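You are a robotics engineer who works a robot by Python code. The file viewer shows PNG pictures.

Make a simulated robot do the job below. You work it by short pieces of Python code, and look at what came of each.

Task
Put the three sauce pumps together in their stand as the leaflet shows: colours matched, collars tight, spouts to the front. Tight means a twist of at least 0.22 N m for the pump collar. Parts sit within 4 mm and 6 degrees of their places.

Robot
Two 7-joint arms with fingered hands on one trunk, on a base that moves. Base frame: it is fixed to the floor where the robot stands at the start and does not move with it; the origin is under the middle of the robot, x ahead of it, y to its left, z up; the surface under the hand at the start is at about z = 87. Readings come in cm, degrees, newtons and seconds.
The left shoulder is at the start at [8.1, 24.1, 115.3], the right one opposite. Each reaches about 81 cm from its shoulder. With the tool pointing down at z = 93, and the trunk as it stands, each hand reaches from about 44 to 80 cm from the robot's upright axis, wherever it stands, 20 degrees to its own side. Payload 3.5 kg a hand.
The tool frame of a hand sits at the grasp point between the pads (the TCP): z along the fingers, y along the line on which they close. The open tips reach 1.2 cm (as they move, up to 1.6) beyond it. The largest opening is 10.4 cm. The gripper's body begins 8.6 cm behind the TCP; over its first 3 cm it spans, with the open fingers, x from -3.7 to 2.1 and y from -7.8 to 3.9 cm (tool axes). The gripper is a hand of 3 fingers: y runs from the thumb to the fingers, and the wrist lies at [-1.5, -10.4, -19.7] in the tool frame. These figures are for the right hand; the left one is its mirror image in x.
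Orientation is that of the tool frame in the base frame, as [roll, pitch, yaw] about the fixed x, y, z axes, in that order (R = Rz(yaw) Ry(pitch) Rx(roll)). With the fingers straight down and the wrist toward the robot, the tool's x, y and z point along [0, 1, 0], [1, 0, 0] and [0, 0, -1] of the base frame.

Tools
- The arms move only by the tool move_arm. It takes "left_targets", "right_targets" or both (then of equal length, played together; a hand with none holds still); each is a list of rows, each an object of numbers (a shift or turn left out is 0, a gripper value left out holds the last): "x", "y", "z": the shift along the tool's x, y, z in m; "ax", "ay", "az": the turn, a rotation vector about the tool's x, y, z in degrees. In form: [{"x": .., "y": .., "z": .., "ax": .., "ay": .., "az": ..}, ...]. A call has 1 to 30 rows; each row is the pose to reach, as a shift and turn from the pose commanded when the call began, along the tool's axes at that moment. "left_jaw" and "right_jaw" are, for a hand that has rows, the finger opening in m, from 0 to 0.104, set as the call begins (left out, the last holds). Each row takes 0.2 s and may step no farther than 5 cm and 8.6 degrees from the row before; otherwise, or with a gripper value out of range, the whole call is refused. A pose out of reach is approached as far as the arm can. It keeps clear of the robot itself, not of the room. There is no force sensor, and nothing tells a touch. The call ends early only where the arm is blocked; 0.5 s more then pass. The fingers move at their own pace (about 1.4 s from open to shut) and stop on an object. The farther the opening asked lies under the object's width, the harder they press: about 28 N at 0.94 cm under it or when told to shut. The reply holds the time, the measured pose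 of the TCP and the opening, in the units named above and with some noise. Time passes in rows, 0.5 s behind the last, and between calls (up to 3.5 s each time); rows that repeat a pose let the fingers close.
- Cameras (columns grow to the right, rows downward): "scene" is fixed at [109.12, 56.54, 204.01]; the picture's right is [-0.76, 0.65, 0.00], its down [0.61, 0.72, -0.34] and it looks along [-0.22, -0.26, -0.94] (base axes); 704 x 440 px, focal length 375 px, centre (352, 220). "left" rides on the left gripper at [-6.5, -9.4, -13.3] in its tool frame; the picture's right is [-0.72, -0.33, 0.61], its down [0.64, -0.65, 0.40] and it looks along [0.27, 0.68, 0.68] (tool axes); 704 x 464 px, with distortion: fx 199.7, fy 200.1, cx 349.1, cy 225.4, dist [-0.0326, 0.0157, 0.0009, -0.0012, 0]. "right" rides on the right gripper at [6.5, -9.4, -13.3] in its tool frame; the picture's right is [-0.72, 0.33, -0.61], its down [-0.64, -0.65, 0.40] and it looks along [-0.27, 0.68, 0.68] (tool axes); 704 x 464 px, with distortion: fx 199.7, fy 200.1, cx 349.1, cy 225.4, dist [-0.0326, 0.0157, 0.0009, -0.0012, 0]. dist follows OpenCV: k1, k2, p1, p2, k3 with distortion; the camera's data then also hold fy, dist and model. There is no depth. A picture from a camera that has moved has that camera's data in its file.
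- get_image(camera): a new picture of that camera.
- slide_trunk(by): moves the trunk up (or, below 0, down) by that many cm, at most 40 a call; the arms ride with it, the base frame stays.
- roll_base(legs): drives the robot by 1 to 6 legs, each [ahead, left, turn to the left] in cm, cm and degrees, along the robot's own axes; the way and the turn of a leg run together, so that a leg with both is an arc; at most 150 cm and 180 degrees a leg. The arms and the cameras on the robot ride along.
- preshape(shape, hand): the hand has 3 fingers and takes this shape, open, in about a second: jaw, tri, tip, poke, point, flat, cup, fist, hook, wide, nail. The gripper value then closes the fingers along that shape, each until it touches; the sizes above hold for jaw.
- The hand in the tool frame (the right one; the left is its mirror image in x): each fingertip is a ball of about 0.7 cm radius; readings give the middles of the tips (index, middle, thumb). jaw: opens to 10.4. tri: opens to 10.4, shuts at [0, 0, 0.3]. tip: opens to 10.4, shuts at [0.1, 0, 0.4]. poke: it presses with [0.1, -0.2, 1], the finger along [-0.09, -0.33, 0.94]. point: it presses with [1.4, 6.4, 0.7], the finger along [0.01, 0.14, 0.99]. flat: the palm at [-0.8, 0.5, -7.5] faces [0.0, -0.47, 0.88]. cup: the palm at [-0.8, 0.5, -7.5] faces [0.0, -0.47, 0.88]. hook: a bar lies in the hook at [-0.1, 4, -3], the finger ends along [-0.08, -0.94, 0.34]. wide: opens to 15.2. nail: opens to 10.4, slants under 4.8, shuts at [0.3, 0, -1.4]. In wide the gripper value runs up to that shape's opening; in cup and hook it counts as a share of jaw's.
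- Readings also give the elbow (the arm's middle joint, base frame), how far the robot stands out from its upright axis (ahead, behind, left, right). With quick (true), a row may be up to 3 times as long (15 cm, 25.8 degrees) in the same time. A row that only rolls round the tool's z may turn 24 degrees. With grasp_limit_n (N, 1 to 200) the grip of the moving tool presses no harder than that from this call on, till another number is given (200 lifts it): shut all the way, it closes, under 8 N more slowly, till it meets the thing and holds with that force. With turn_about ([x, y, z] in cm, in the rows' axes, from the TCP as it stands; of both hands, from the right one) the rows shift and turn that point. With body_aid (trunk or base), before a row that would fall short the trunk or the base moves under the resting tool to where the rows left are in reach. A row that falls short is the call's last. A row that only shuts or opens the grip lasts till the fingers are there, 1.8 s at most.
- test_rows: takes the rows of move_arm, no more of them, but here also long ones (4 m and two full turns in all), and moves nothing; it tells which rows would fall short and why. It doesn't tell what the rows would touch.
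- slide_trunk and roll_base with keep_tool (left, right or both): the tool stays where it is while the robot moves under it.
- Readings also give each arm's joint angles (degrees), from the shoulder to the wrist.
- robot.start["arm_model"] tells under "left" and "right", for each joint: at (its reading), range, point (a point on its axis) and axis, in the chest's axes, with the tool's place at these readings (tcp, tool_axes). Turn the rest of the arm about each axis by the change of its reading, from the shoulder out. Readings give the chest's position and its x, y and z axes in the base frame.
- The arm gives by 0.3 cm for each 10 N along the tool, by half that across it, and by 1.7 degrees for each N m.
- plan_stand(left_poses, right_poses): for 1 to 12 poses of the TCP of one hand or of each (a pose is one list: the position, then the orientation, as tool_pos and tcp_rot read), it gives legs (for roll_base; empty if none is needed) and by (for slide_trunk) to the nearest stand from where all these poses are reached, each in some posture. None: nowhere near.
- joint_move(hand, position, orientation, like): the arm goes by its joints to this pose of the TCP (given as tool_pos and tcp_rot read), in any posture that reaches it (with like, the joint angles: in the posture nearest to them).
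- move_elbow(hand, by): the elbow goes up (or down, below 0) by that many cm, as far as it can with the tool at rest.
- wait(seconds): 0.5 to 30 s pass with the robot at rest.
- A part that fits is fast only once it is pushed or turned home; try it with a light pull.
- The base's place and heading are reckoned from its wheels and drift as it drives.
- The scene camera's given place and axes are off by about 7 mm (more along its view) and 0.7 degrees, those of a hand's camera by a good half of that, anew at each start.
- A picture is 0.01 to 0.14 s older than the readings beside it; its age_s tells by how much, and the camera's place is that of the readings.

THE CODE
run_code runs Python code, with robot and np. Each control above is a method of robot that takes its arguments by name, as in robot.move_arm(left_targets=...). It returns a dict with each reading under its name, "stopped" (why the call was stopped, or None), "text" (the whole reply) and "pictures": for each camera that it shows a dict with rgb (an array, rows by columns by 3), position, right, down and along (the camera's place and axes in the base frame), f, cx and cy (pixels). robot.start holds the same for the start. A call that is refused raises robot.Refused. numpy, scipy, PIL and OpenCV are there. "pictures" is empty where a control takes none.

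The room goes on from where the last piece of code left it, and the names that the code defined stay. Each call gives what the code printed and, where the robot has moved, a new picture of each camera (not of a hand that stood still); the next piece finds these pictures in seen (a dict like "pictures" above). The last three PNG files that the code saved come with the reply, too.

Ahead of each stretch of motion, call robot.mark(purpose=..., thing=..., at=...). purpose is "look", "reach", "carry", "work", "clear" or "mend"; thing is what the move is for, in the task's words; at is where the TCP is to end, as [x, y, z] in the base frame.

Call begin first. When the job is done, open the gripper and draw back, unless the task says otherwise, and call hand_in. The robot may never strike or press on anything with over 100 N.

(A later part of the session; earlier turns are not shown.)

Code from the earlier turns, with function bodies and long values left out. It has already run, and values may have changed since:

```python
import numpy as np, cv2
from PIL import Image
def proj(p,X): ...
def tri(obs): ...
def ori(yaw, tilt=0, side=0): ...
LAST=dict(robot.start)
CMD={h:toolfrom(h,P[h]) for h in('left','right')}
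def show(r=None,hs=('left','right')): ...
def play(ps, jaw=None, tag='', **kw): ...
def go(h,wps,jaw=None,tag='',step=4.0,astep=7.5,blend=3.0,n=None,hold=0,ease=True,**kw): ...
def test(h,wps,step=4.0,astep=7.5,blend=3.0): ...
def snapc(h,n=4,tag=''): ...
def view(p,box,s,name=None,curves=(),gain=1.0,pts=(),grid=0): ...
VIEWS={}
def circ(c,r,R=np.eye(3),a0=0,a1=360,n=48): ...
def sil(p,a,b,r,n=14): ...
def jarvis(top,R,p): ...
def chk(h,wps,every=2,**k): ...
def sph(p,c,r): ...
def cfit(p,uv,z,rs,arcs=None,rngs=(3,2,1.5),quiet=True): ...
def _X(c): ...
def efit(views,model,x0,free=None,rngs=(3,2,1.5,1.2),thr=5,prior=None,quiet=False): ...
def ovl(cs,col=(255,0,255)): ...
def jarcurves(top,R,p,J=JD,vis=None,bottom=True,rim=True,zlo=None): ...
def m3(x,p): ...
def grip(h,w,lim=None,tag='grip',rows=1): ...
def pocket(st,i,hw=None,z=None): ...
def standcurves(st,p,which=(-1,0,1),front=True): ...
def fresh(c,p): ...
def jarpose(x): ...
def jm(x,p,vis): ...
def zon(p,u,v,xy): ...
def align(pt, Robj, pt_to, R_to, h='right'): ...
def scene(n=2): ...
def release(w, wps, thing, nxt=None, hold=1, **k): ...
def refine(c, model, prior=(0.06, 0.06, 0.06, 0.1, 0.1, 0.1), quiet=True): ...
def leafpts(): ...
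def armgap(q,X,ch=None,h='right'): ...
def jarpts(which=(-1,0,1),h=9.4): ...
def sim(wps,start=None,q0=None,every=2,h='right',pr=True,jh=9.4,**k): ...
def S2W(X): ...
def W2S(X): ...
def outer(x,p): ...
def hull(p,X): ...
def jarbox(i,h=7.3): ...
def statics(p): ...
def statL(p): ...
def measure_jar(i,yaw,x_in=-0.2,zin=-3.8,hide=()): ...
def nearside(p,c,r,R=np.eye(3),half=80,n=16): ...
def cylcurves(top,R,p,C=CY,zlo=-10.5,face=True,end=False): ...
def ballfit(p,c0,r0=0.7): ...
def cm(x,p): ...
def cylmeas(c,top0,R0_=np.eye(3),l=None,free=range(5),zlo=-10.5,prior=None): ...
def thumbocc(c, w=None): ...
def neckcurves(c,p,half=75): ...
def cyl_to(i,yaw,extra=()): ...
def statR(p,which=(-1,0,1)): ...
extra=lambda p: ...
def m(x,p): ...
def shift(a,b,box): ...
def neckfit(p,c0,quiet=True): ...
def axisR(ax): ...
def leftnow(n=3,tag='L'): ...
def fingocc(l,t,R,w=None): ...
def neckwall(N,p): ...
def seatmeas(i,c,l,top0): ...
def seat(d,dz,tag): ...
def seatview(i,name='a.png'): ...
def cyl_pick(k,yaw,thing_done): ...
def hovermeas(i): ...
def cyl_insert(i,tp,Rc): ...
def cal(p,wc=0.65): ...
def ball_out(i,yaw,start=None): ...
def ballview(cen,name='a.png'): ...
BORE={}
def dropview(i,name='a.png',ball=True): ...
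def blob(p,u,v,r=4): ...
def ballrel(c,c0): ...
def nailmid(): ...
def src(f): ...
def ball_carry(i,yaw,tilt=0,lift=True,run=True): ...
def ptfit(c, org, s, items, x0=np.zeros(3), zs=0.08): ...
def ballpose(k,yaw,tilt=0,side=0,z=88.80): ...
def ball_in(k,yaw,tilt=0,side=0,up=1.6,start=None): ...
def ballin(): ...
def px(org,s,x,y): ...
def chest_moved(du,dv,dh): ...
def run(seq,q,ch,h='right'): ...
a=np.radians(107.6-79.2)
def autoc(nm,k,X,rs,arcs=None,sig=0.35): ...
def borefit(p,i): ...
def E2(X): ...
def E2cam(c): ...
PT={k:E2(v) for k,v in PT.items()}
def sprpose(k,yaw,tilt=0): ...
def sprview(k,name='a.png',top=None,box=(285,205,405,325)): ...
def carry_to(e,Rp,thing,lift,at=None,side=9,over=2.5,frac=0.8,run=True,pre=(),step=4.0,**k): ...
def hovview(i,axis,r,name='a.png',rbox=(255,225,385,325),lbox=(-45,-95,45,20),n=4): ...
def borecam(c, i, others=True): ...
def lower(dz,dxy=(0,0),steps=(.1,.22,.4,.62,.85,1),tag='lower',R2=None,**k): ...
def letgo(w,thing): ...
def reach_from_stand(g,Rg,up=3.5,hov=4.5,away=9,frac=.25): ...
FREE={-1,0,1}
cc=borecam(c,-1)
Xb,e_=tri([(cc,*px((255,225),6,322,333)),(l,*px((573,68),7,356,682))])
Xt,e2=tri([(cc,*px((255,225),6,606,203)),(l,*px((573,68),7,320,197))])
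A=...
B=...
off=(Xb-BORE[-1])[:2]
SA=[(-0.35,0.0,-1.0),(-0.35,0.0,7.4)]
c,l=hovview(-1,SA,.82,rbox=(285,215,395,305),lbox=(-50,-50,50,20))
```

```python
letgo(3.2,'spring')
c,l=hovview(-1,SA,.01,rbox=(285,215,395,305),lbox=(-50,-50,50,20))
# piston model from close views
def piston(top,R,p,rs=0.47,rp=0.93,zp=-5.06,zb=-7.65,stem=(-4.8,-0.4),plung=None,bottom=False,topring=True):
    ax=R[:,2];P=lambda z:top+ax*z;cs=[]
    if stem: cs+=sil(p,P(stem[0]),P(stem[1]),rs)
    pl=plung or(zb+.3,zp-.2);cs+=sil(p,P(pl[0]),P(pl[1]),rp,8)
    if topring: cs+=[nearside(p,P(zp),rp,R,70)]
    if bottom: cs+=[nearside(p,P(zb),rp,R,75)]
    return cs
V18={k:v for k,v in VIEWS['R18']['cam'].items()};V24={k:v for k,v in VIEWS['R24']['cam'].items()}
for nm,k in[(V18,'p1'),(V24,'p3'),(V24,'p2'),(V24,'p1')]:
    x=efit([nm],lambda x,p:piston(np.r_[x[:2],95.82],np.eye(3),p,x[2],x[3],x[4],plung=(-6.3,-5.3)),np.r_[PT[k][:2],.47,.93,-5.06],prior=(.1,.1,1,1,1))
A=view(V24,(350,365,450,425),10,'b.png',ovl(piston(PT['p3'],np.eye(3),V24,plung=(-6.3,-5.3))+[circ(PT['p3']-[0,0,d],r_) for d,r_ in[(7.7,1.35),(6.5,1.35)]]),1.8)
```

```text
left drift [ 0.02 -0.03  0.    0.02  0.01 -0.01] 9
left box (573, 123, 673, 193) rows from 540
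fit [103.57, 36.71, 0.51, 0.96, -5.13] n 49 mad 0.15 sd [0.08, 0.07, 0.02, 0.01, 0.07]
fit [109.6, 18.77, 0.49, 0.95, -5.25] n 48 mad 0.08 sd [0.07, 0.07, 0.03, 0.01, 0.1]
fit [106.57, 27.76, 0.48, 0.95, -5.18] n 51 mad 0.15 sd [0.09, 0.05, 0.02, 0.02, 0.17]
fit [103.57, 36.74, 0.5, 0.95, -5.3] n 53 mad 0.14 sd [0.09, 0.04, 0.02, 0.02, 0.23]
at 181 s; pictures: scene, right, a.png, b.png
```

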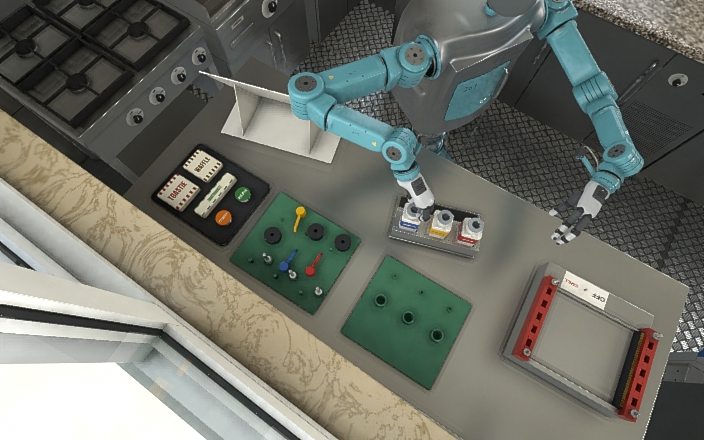

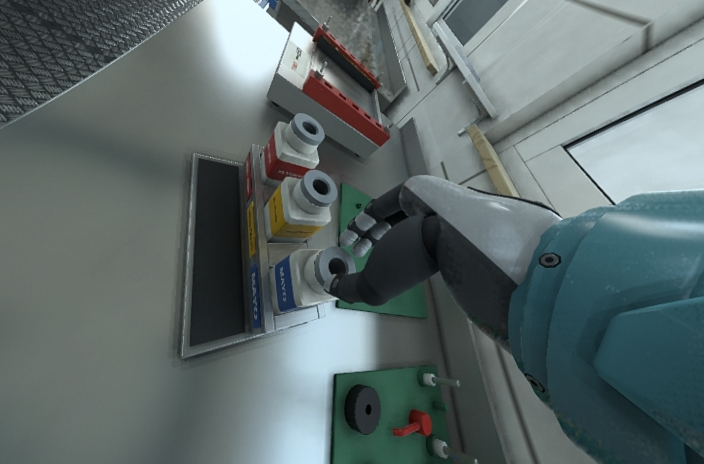

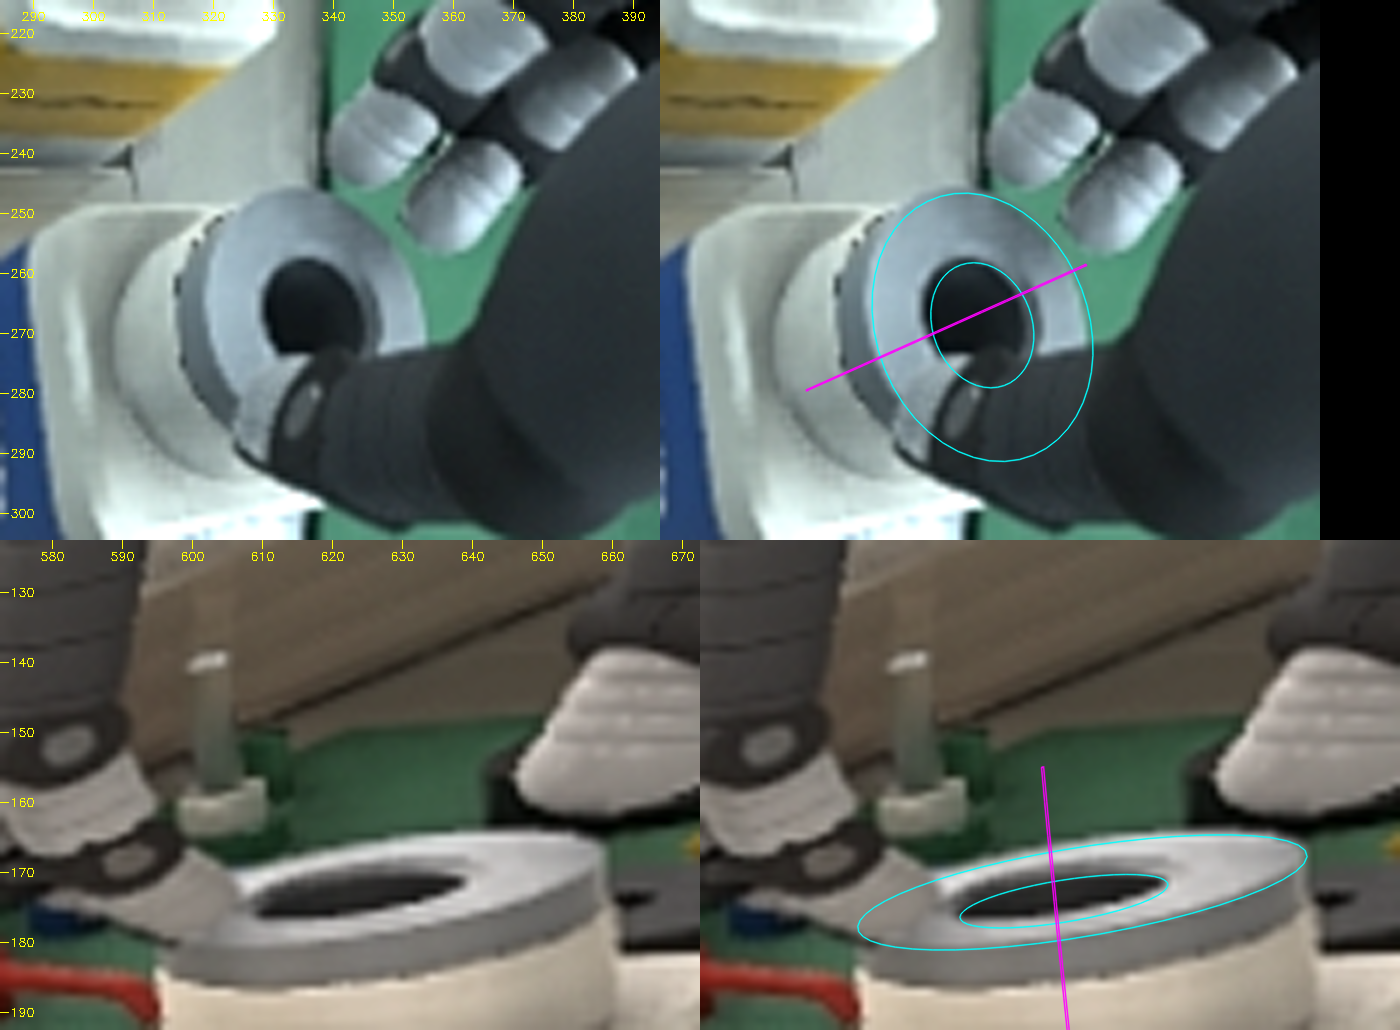

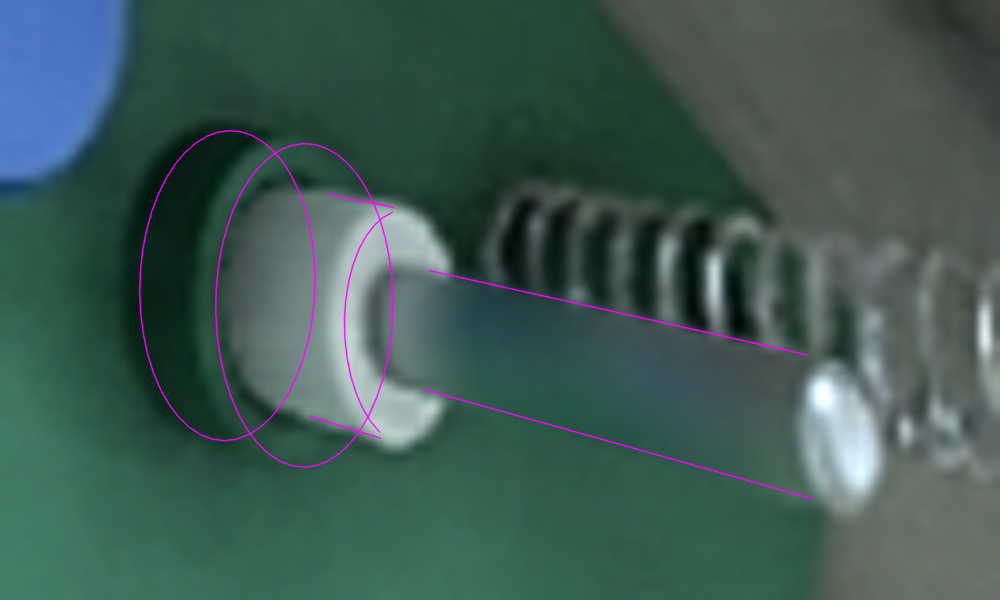

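```python
def piston(top,R,p,rs=0.5,rp=0.95,zp=-5.2,zb=-7.7,stem=(-4.9,-0.4),plung=None,bottom=False,topring=True):
    ax=R[:,2];P=lambda z:top+ax*z;cs=[]
    if stem: cs+=sil(p,P(stem[0]),P(stem[1]),rs)
    pl=plung or(zb+.3,zp-.2);cs+=sil(p,P(pl[0]),P(pl[1]),rp,8)
    if topring: cs+=[nearside(p,P(zp),rp,R,70)]
    if bottom: cs+=[nearside(p,P(zb),rp,R,75)]
    return cs
GP=np.array([-0.18,0.12,0])
def pispose(k,yaw):
    R=ori(yaw);return PT[k]+[0,0,-1.15]-R@GP,R
def pisview(k,name='a.png',box=(285,205,405,325)):
    c=cal(snapc('right',4,'pis'));t,R=c['tool'];top=PT[k]
    x=efit([c],lambda x,p:piston(np.r_[x[:2],95.82],np.eye(3),p,stem=None,plung=(-6.3,-5.4))+[circ(np.r_[x[:2],95.82],.36)]+[circ(np.r_[x[:2],90.62],.95,a0=(a:=np.degrees(np.arctan2(*(p['position']-top)[1::-1])))-150,a1=a-80)],top[:2],rngs=(2.5,1.5,1.2))
    top=np.r_[x,95.82];print('top in tool',R.T@(top-t))
    A=view(c,box,6,None,[],1.8);B=view(c,box,6,None,ovl(piston(top,np.eye(3),c,plung=(-6.3,-5.4))+[circ(top,.36)]),1.8)
    Image.fromarray(np.hstack([A,B])).save(name);return c,top
g,Rg=pispose('p1',42);w=reach_from_stand(g,Rg);sim(w,blend=2.2,jh=10.1,pr=False)
if test('right',w):
    robot.mark(purpose='reach',thing='piston',at=g.tolist())
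    go('right',w,tag='toP1',blend=2.2,hold=1);show(hs=['right']);c,top=pisview('p1')
```

```text
rows 13 max err 0.01 min leaf 4.1 min jars 19.5 min margin 12.0 q end [ 72.  84. -78.  57.  85. -42.  15.]
13 every row is in reach
t 184.1 stopped: None
  right [103.53, 36.73, 94.59] [-179.9, -0.3, 132.1] w 3.02 q [69.3, 83.7, -74.2, 56.6, 86.0, -42.5, 13.6] elbow [77.39, 9.09, 119.42] | cmd [103.37  36.79  94.67]
fit [103.57, 36.76] n 107 mad 0.1 sd [0.02, 0.01]
top in tool [-0.11  0.13 -1.18]
at 184 s; pictures: scene, right, a.png
```

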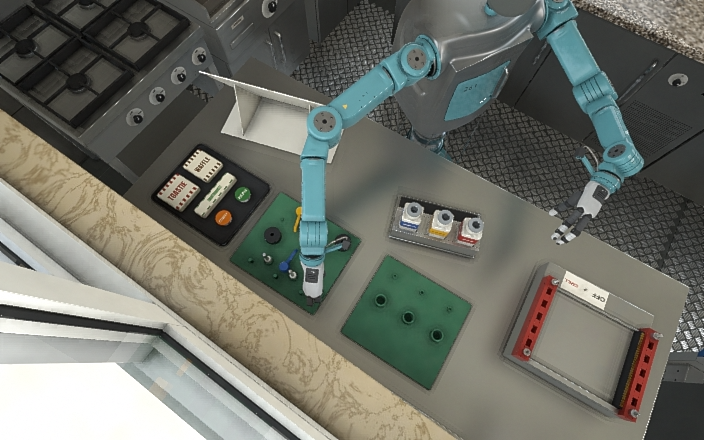

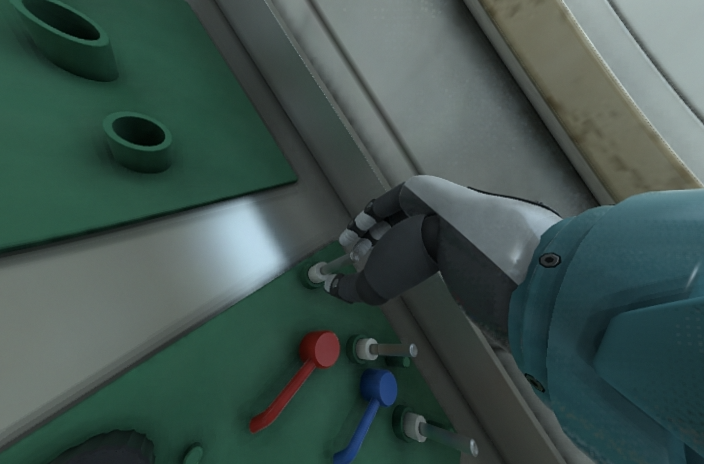

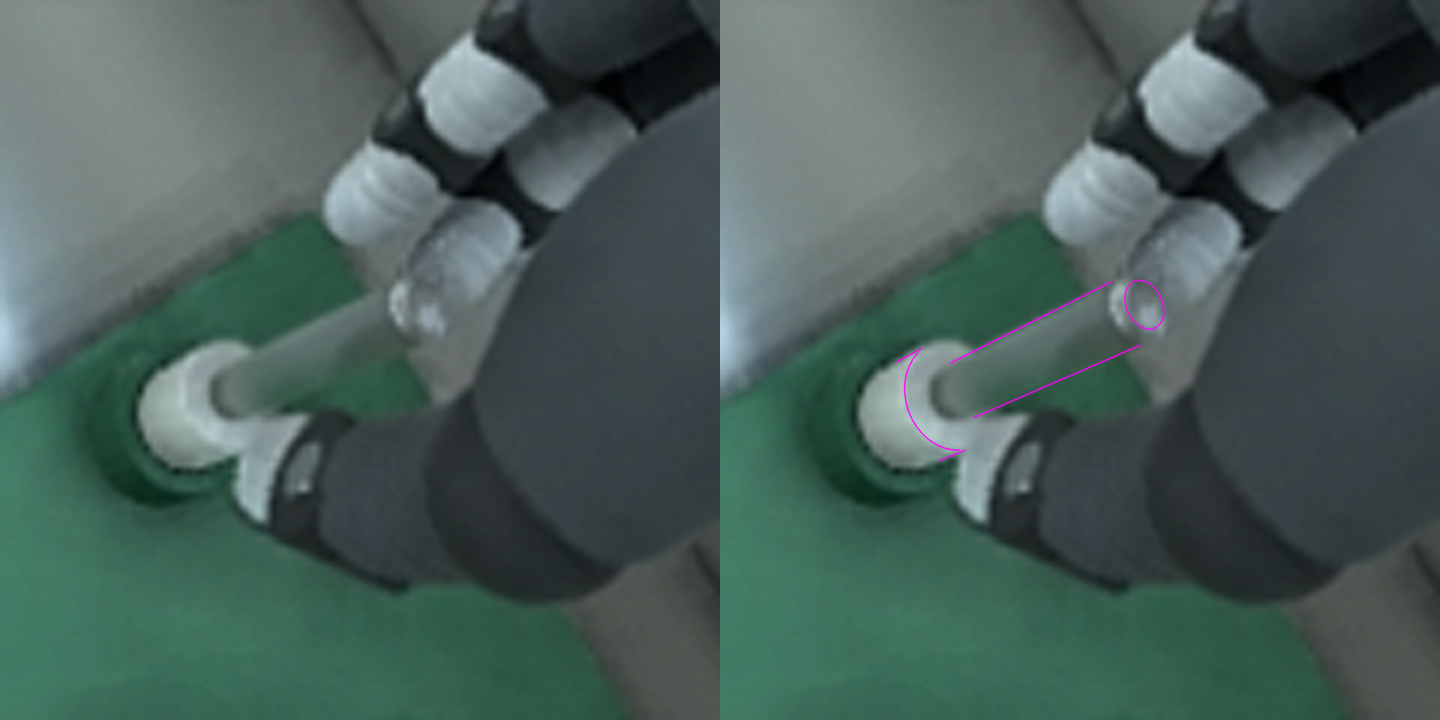

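```python
R27=c
grip('right',0,7);print(LAST['right_grip_width'],LAST['right_fingertips'])
c,top=pisview('p1')
```

```text
0.24 [[0.68, 0.33, 0.33], [-1.07, 0.73, 0.36], [0.05, -1.11, 0.31]]
fit [103.58, 36.64] n 114 mad 0.13 sd [0.02, 0.01]
top in tool [-0.21  0.06 -1.16]
at 186 s; pictures: scene, right, a.png
```

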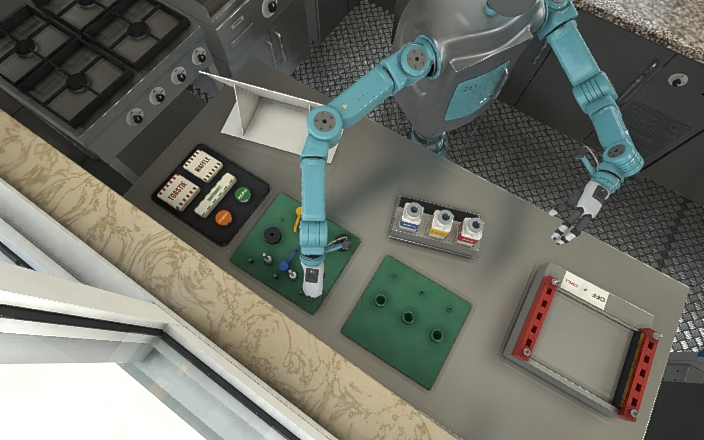

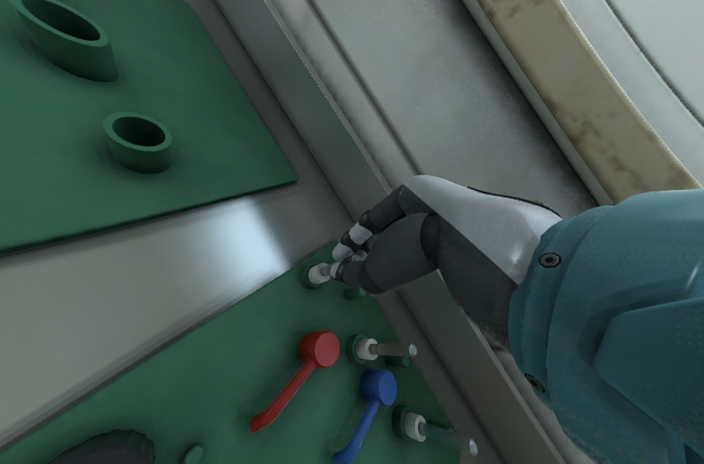

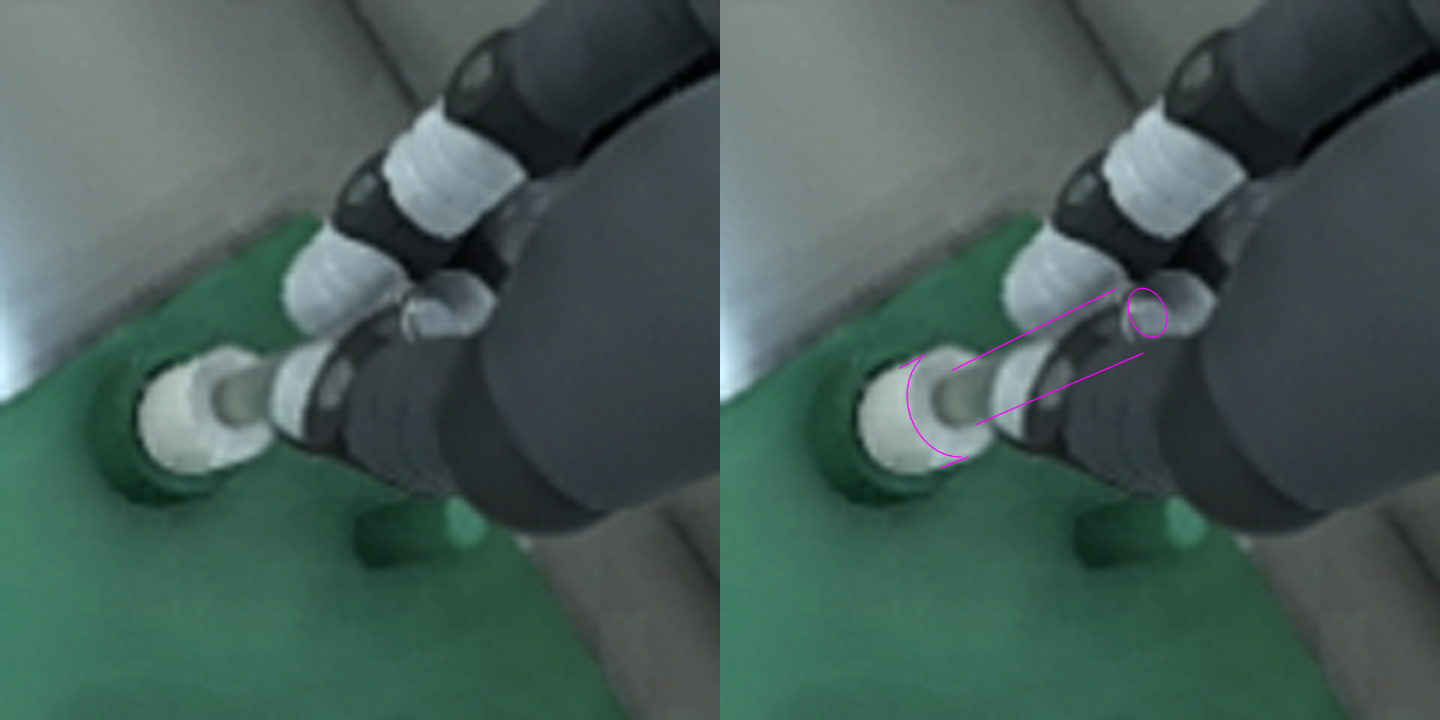

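```python
PA=[(-0.23,0.05,4.05),(-0.23,0.05,6.55)]
Rp=ori(100);e=BORE[1]+[-0.05,0.05,1.0]-Rp@PA[1]
if carry_to(e,Rp,'piston',11,at=BORE[1]+[0,0,4],pre=(0.8,)): c,l=hovview(1,PA,.95)
```

```text
rows 17 max err 0.0 min leaf 4.1 min jars 16.9 min margin 33.0 q end [ 90.  61. -62. 111.  77. -79.  27.]
19 every row is in reach
t 190.0 stopped: None
  right [57.93, 52.68, 111.63] [179.9, -0.1, -169.8] w 0.0 q [94.9, 62.5, -68.4, 110.5, 79.5, -75.7, 27.4] elbow [75.41, 20.13, 122.16] | cmd [ 57.88  52.63 111.57]
[[0.62, 0.23, 0.44], [-1.02, 0.83, 0.43], [0.04, -0.88, 0.26]]
  left drift [ 0.02 -0.04  0.    0.04  0.01  0.  ] 8
left box (466, 147, 556, 262) rows from 600
at 190 s; pictures: scene, right, a.png
```

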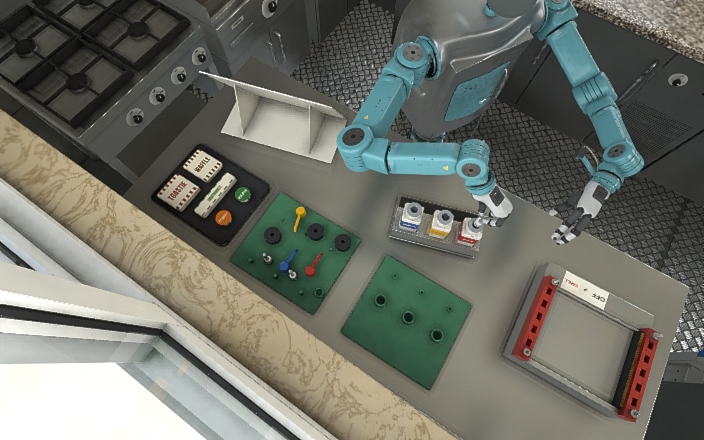

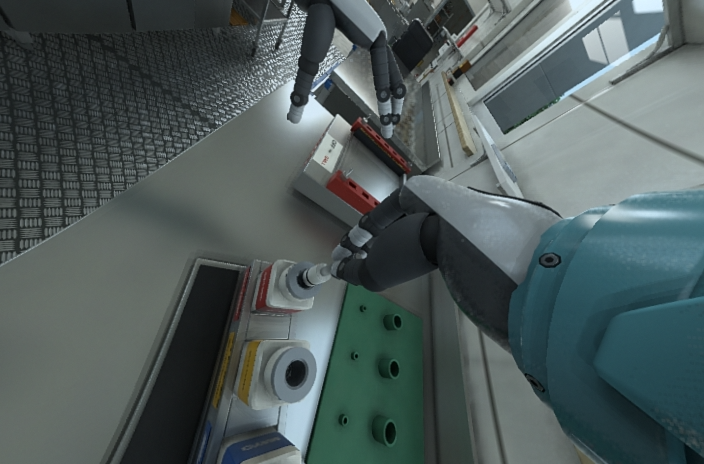

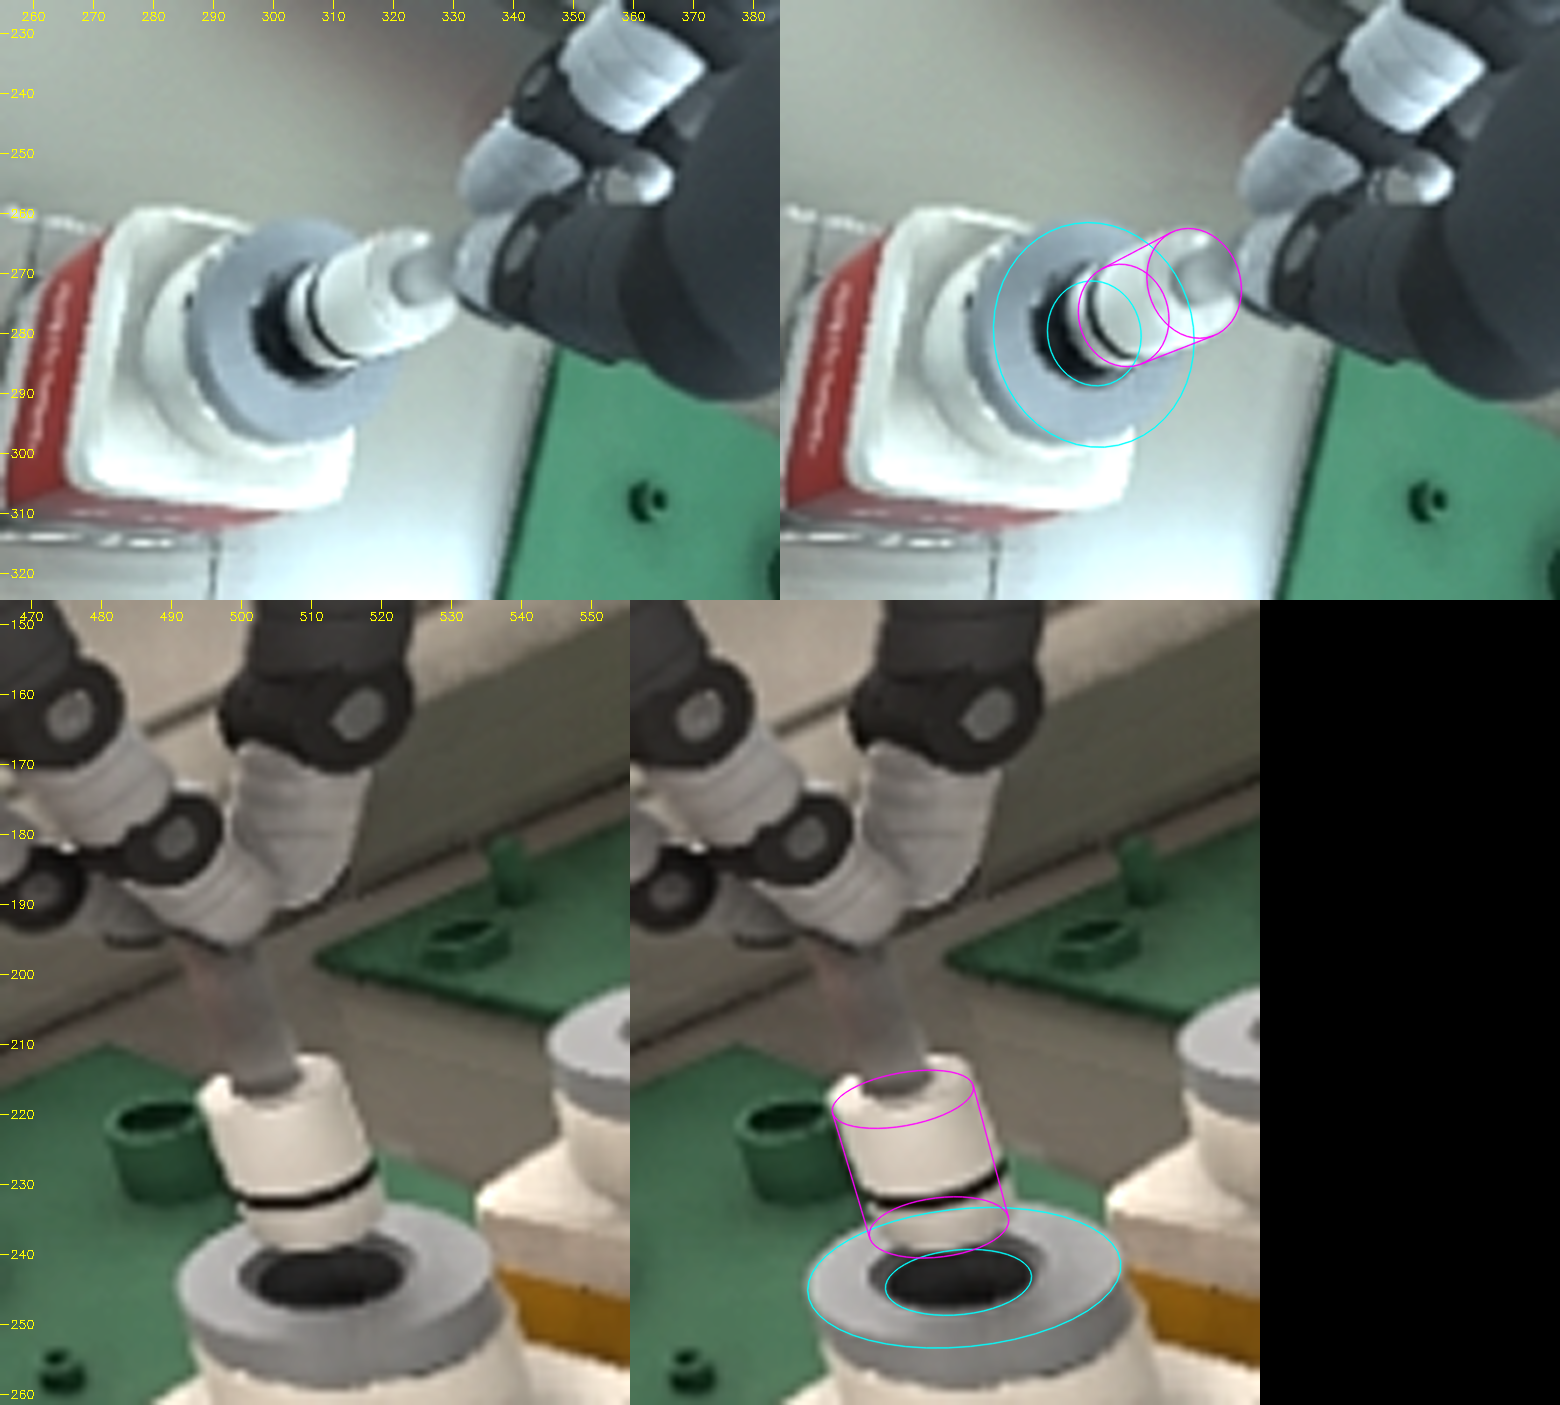

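```python
R28=c;L28=l
def pismodel(x,p):
    b=x[:3];R=axisR([x[3]/57.3,x[4]/57.3,1]);ax=R[:,2];P=lambda z:b+ax*z
    cs=sil(p,P(1.1),P(2.45),.95,8)+sil(p,P(.15),P(.45),.95,3)+[(nearside(p,P(x[5]+.09),.97,R,70),0),(nearside(p,P(x[5]-.09),.97,R,70),0),nearside(p,P(0),.93,R,60)]
    if p['hand']=='left': cs+=sil(p,P(3.0),P(4.3),.5,8)
    else:
        a=np.degrees(np.arctan2(*(p['position']-b)[1::-1]));cs+=[circ(P(2.6),.95,R,a-140,a-95,8),nearside(p,P(2.6),.5,R,70,10)]
    return cs
def pisfit(c,l,i,b0,name='a.png'):
    cc=borecam(c,i);t,R=cc['tool'];g=t+R@[-0.22,0.1,0.35]
    x=np.r_[b0,0,0,0.72]
    x=efit([cc,l],pismodel,x,rngs=(2,1.5,1.2,1.0),prior=(.4,.4,.4,2,2,.1))
    print('bottom-bore',x[:3]-BORE[i],'lean from grip',np.degrees((g-x[:3])[:2]/(g-x[:3])[2]),'in tool',R.T@(x[:3]-t))
    u=proj(l,x[:3])[0];bo=ovl([circ(BORE[i],2.13),circ(BORE[i]-[0,0,.15],1.0)],(0,255,255))
    A=view(cc,(275,245,345,305),10,None,bo+ovl(pismodel(x,cc)),1.2);B=view(l,(int(u[0]-35),int(u[1]-42),int(u[0]+35),int(u[1])+18),10,None,bo+ovl(pismodel(x,l)),1.2)
    Image.fromarray(np.hstack([A,B])).save(name);return x,cc
t,R=c['tool'];x,cc=pisfit(c,l,1,t+R@PA[1]+[0,0,.15])
A=view(cc,(275,352,320,395),14,None,[],3);B=view(cc,(275,352,320,395),14,None,[circ(BORE[0]-[0,0,d],.8) for d in(1,2,3,4)],3);Image.fromarray(np.hstack([A,B])).save('b.png')
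```

```text
fit [-0.1, -0.09, 0.05] n 63 mad 0.47 sd [0.04, 0.03, 0.07]
fit [58.08, 52.65, 105.12, 0.0, 0.0, 1.03] n 162 mad 0.26 sd [0.02, 0.01, 0.02, 2.0, 2.0, 0.03]
bottom-bore [-0.07 -0.02  1.1 ] lean from grip [0.87 2.02] in tool [-0.09 -0.1   6.42]
at 190 s; pictures: a.png, b.png
```

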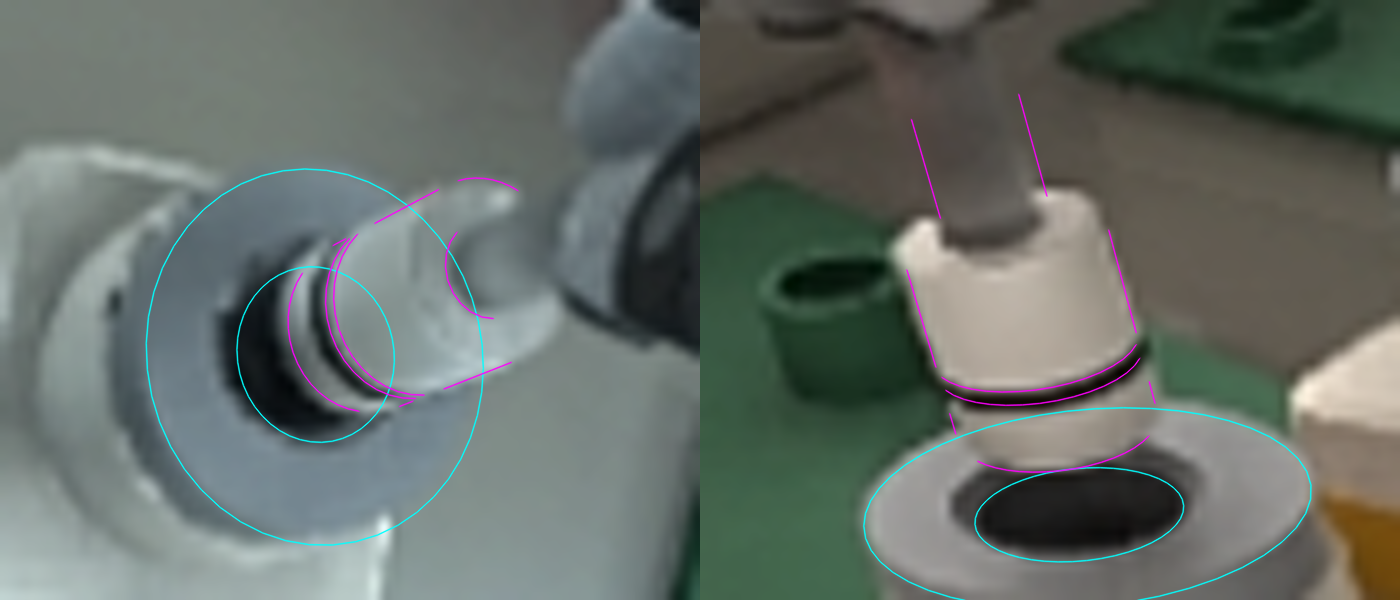

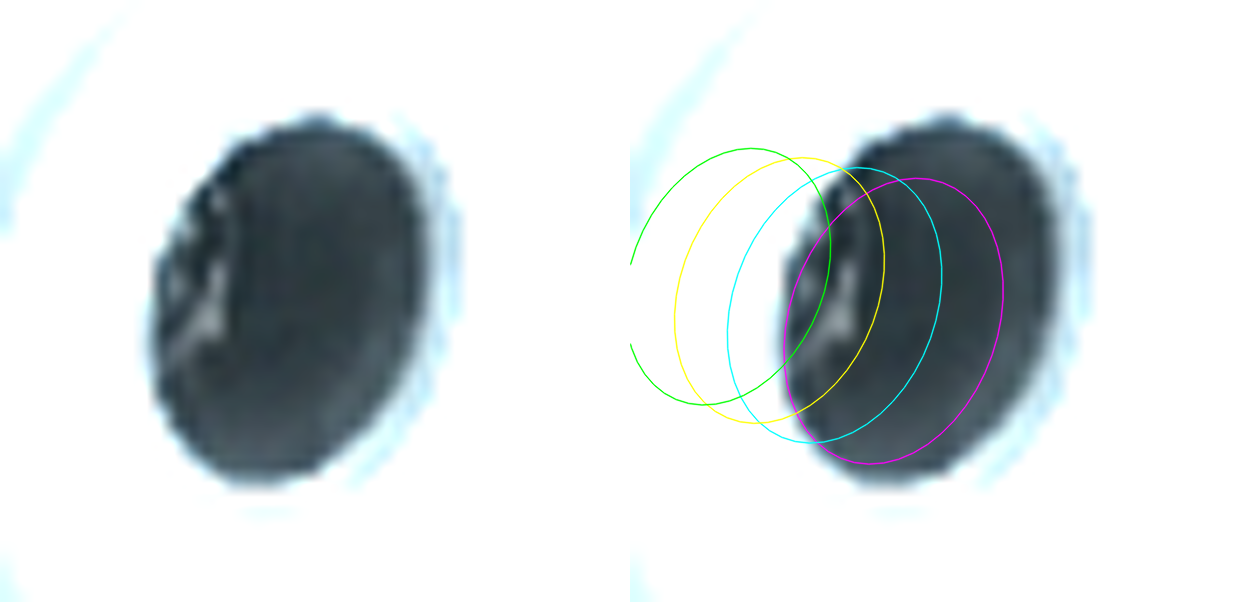

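```python
def borecam(c,i,x0=(-0.1,0.05,-0.25)):
    def m(x,p):
        cs=[]
        for j in (-1,0,1):
            B=BORE[j]+x[:3];u=proj(p,B)[0]
            if not(20<u[0]<440 and 20<u[1]<445): continue
            a=np.degrees(np.arctan2(*(p['position']-B)[1::-1]))
            if j==i: cs+=[circ(B-[0,0,.1],1.05,a0=a-70,a1=a+70,n=24),circ(B,2.13,a0=a+75,a1=a+120,n=10),circ(B,2.13,a0=a-120,a1=a-75,n=10)]
            elif j in FREE: cs+=[circ(B-[0,0,.2],1.0,a0=a+90,a1=a+270,n=20),circ(B,2.13,a0=a+80,a1=a+280,n=30)]
        return cs
    x=efit([c],m,np.array(x0,float),rngs=(2.5,2,1.5,1.2),prior=(.3,.3,.12));q=dict(c);q['position']=c['position']-x;q['tool']=(c['tool'][0]-x,c['tool'][1]);return q
def pisfit(c,l,i,b0,name='a.png'):
    cc=borecam(c,i);t,R=cc['tool'];g=t+R@[-0.22,0.1,0.35]
    x=np.r_[b0,0.3,0.3,0.95]
    x=efit([cc,l],pismodel,x,rngs=(2,1.5,1.2,1.0),prior=(.4,.4,.4,3,3,.1))
    print('bottom-bore',x[:3]-BORE[i],'lean from grip',np.degrees((g-x[:3])[:2]/(g-x[:3])[2]),'in tool',R.T@(x[:3]-t))
    u=proj(l,x[:3])[0];bo=ovl([circ(BORE[i],2.13),circ(BORE[i]-[0,0,.15],1.0)],(0,255,255))
    A=view(cc,(275,245,345,305),10,None,bo+ovl(pismodel(x,cc)),1.2);B=view(l,(int(u[0]-35),int(u[1]-42),int(u[0]+35),int(u[1])+18),10,None,bo+ovl(pismodel(x,l)),1.2)
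    Image.fromarray(np.hstack([A,B])).save(name);return x,cc
x,cc=pisfit(c,l,1,t+R@PA[1]+[0,0,.15])
```

```text
fit [-0.19, 0.03, -0.31] n 85 mad 0.16 sd [0.03, 0.02, 0.05]
fit [58.16, 52.61, 105.1, 1.26, 1.62, 1.15] n 164 mad 0.29 sd [0.03, 0.02, 0.03, 1.25, 0.8, 0.04]
bottom-bore [ 0.01 -0.05  1.08] lean from grip [0.94 1.16] in tool [-0.1  -0.02  6.8 ]
at 190 s; pictures: a.png
```

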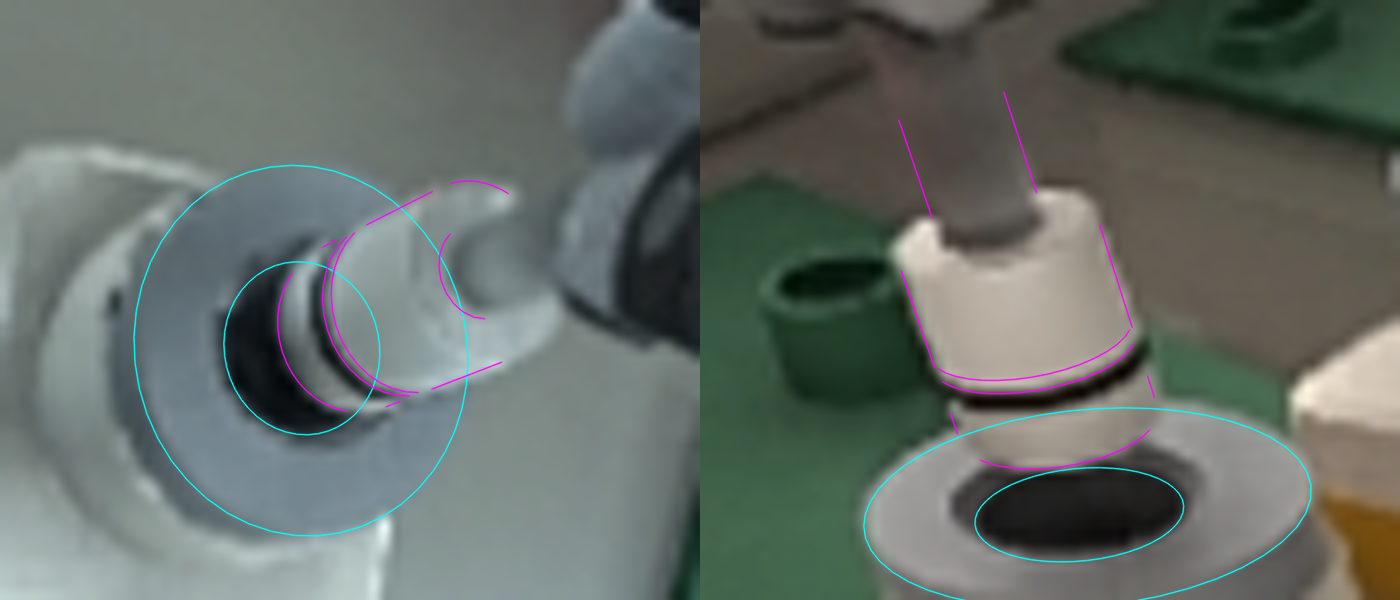

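```python
def pis_insert(i,x,cc,depth=2.7,tag='pistonIn'):
    t0,R=CMD['right'];t,Rc=cc['tool'];g=t+Rc@[-0.22,0.1,0.35];ob_=x[:3]-BORE[i];og=g-BORE[i];ps=[]
    hs=([ob_[2]*.7] if np.linalg.norm(ob_[:2])>0.12 else [])+[0.35,-0.2,-0.8,-1.6,-2.3,-depth]
    for h in hs:
        f=np.clip(-h/2.0,0,1);ps.append((t0+np.r_[-(1-f)*ob_[:2]-f*og[:2],h-ob_[2]],R))
    return play({'right':ps},tag=tag)
x[:2]+=[0.0,-0.02]
pis_insert(1,x,cc);show(hs=['right']);print(LAST['right_fingertips'])
PA=[(-0.2,0.08,-1.1),(-0.2,0.08,4.0)]
c,l=hovview(1,PA,.5,rbox=(275,225,385,315),lbox=(-45,-65,45,20))
```

```text
t 191.9 stopped: None
  right [57.83, 52.52, 107.87] [179.8, -0.1, -169.8] w 0.0 q [90.1, 63.9, -69.9, 112.9, 75.5, -71.1, 28.8] elbow [75.64, 19.61, 120.56] | cmd [ 57.76  52.55 107.79]
[[0.62, 0.23, 0.44], [-1.02, 0.83, 0.43], [0.04, -0.88, 0.26]]
  left drift [ 0.01 -0.03  0.    0.02  0.01 -0.01] 8
left box (466, 177, 556, 262) rows from 540
at 192 s; pictures: scene, right, a.png
```

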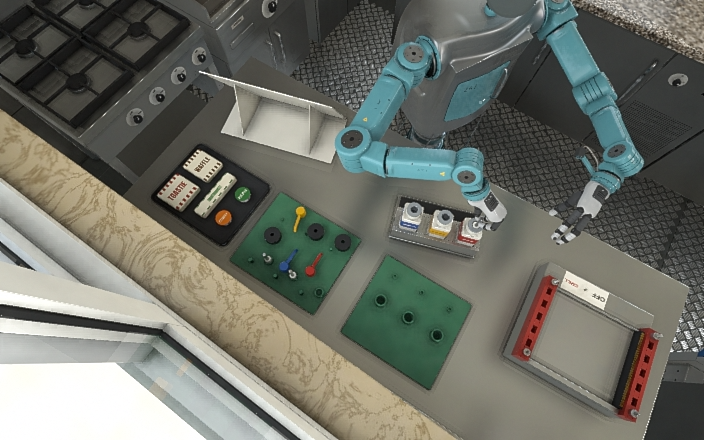

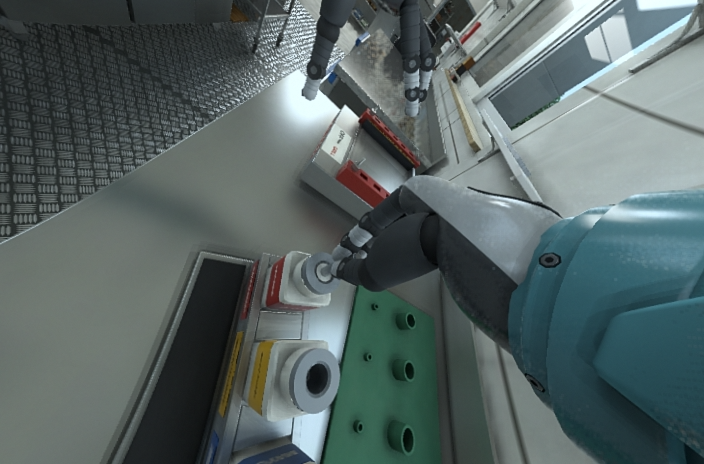

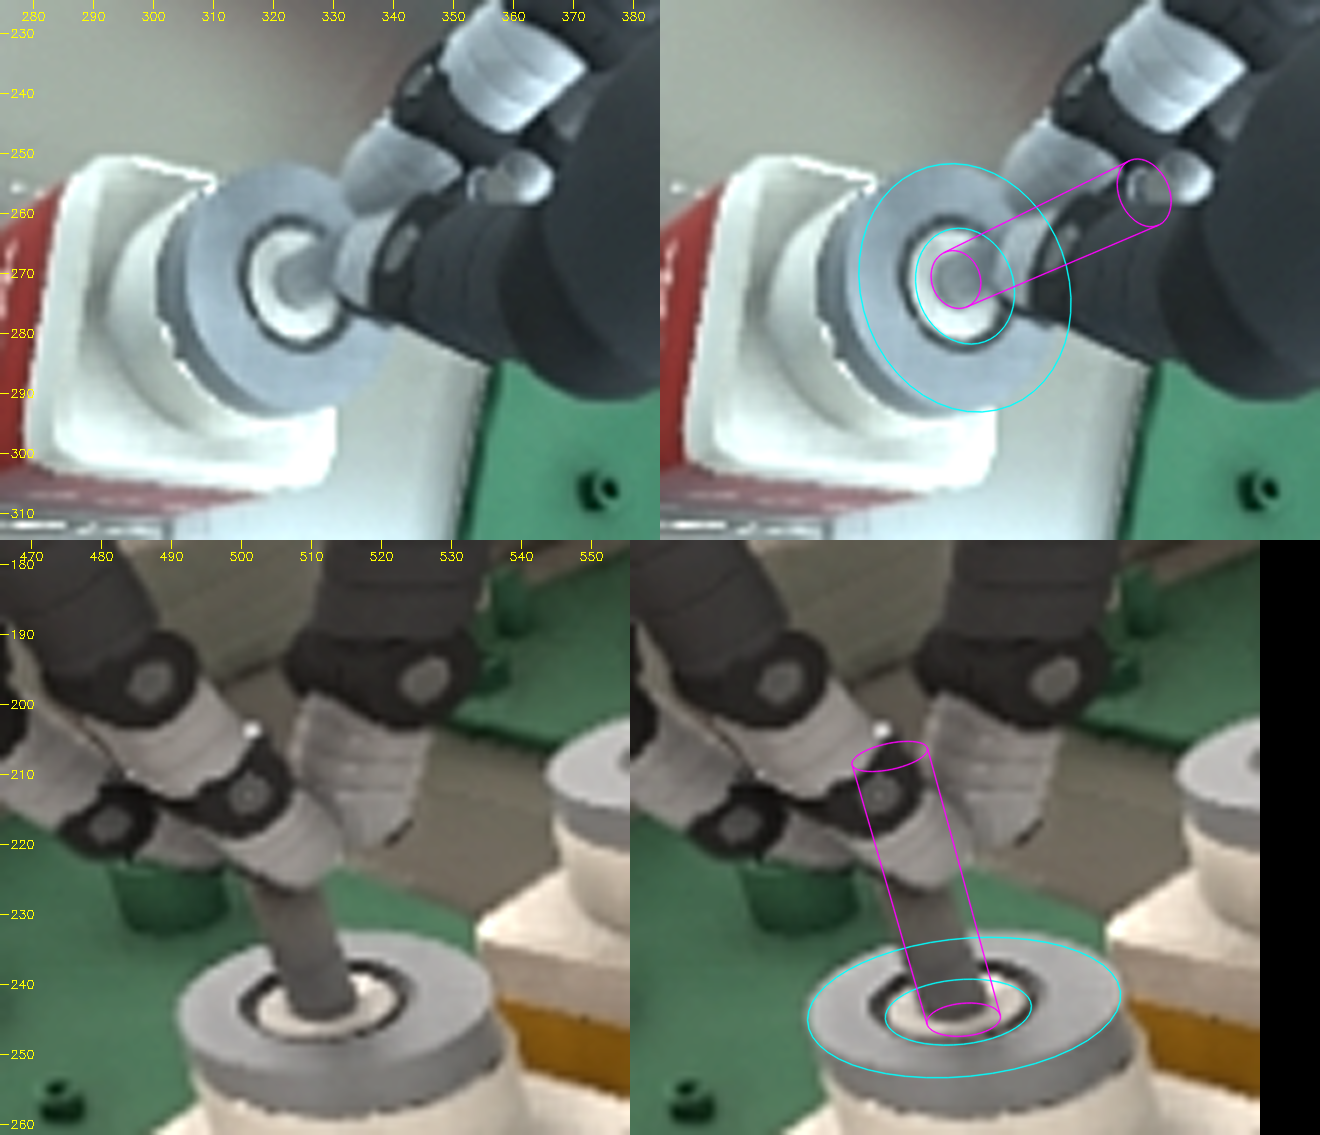

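```python
letgo(3.2,'piston')
c,l=hovview(1,PA,.01,rbox=(275,225,385,315),lbox=(-45,-65,45,20))
```

```text
left drift [ 0.01 -0.03 -0.    0.03 -0.   -0.  ] 7
left box (466, 177, 556, 262) rows from 540
at 193 s; pictures: scene, right, a.png
```

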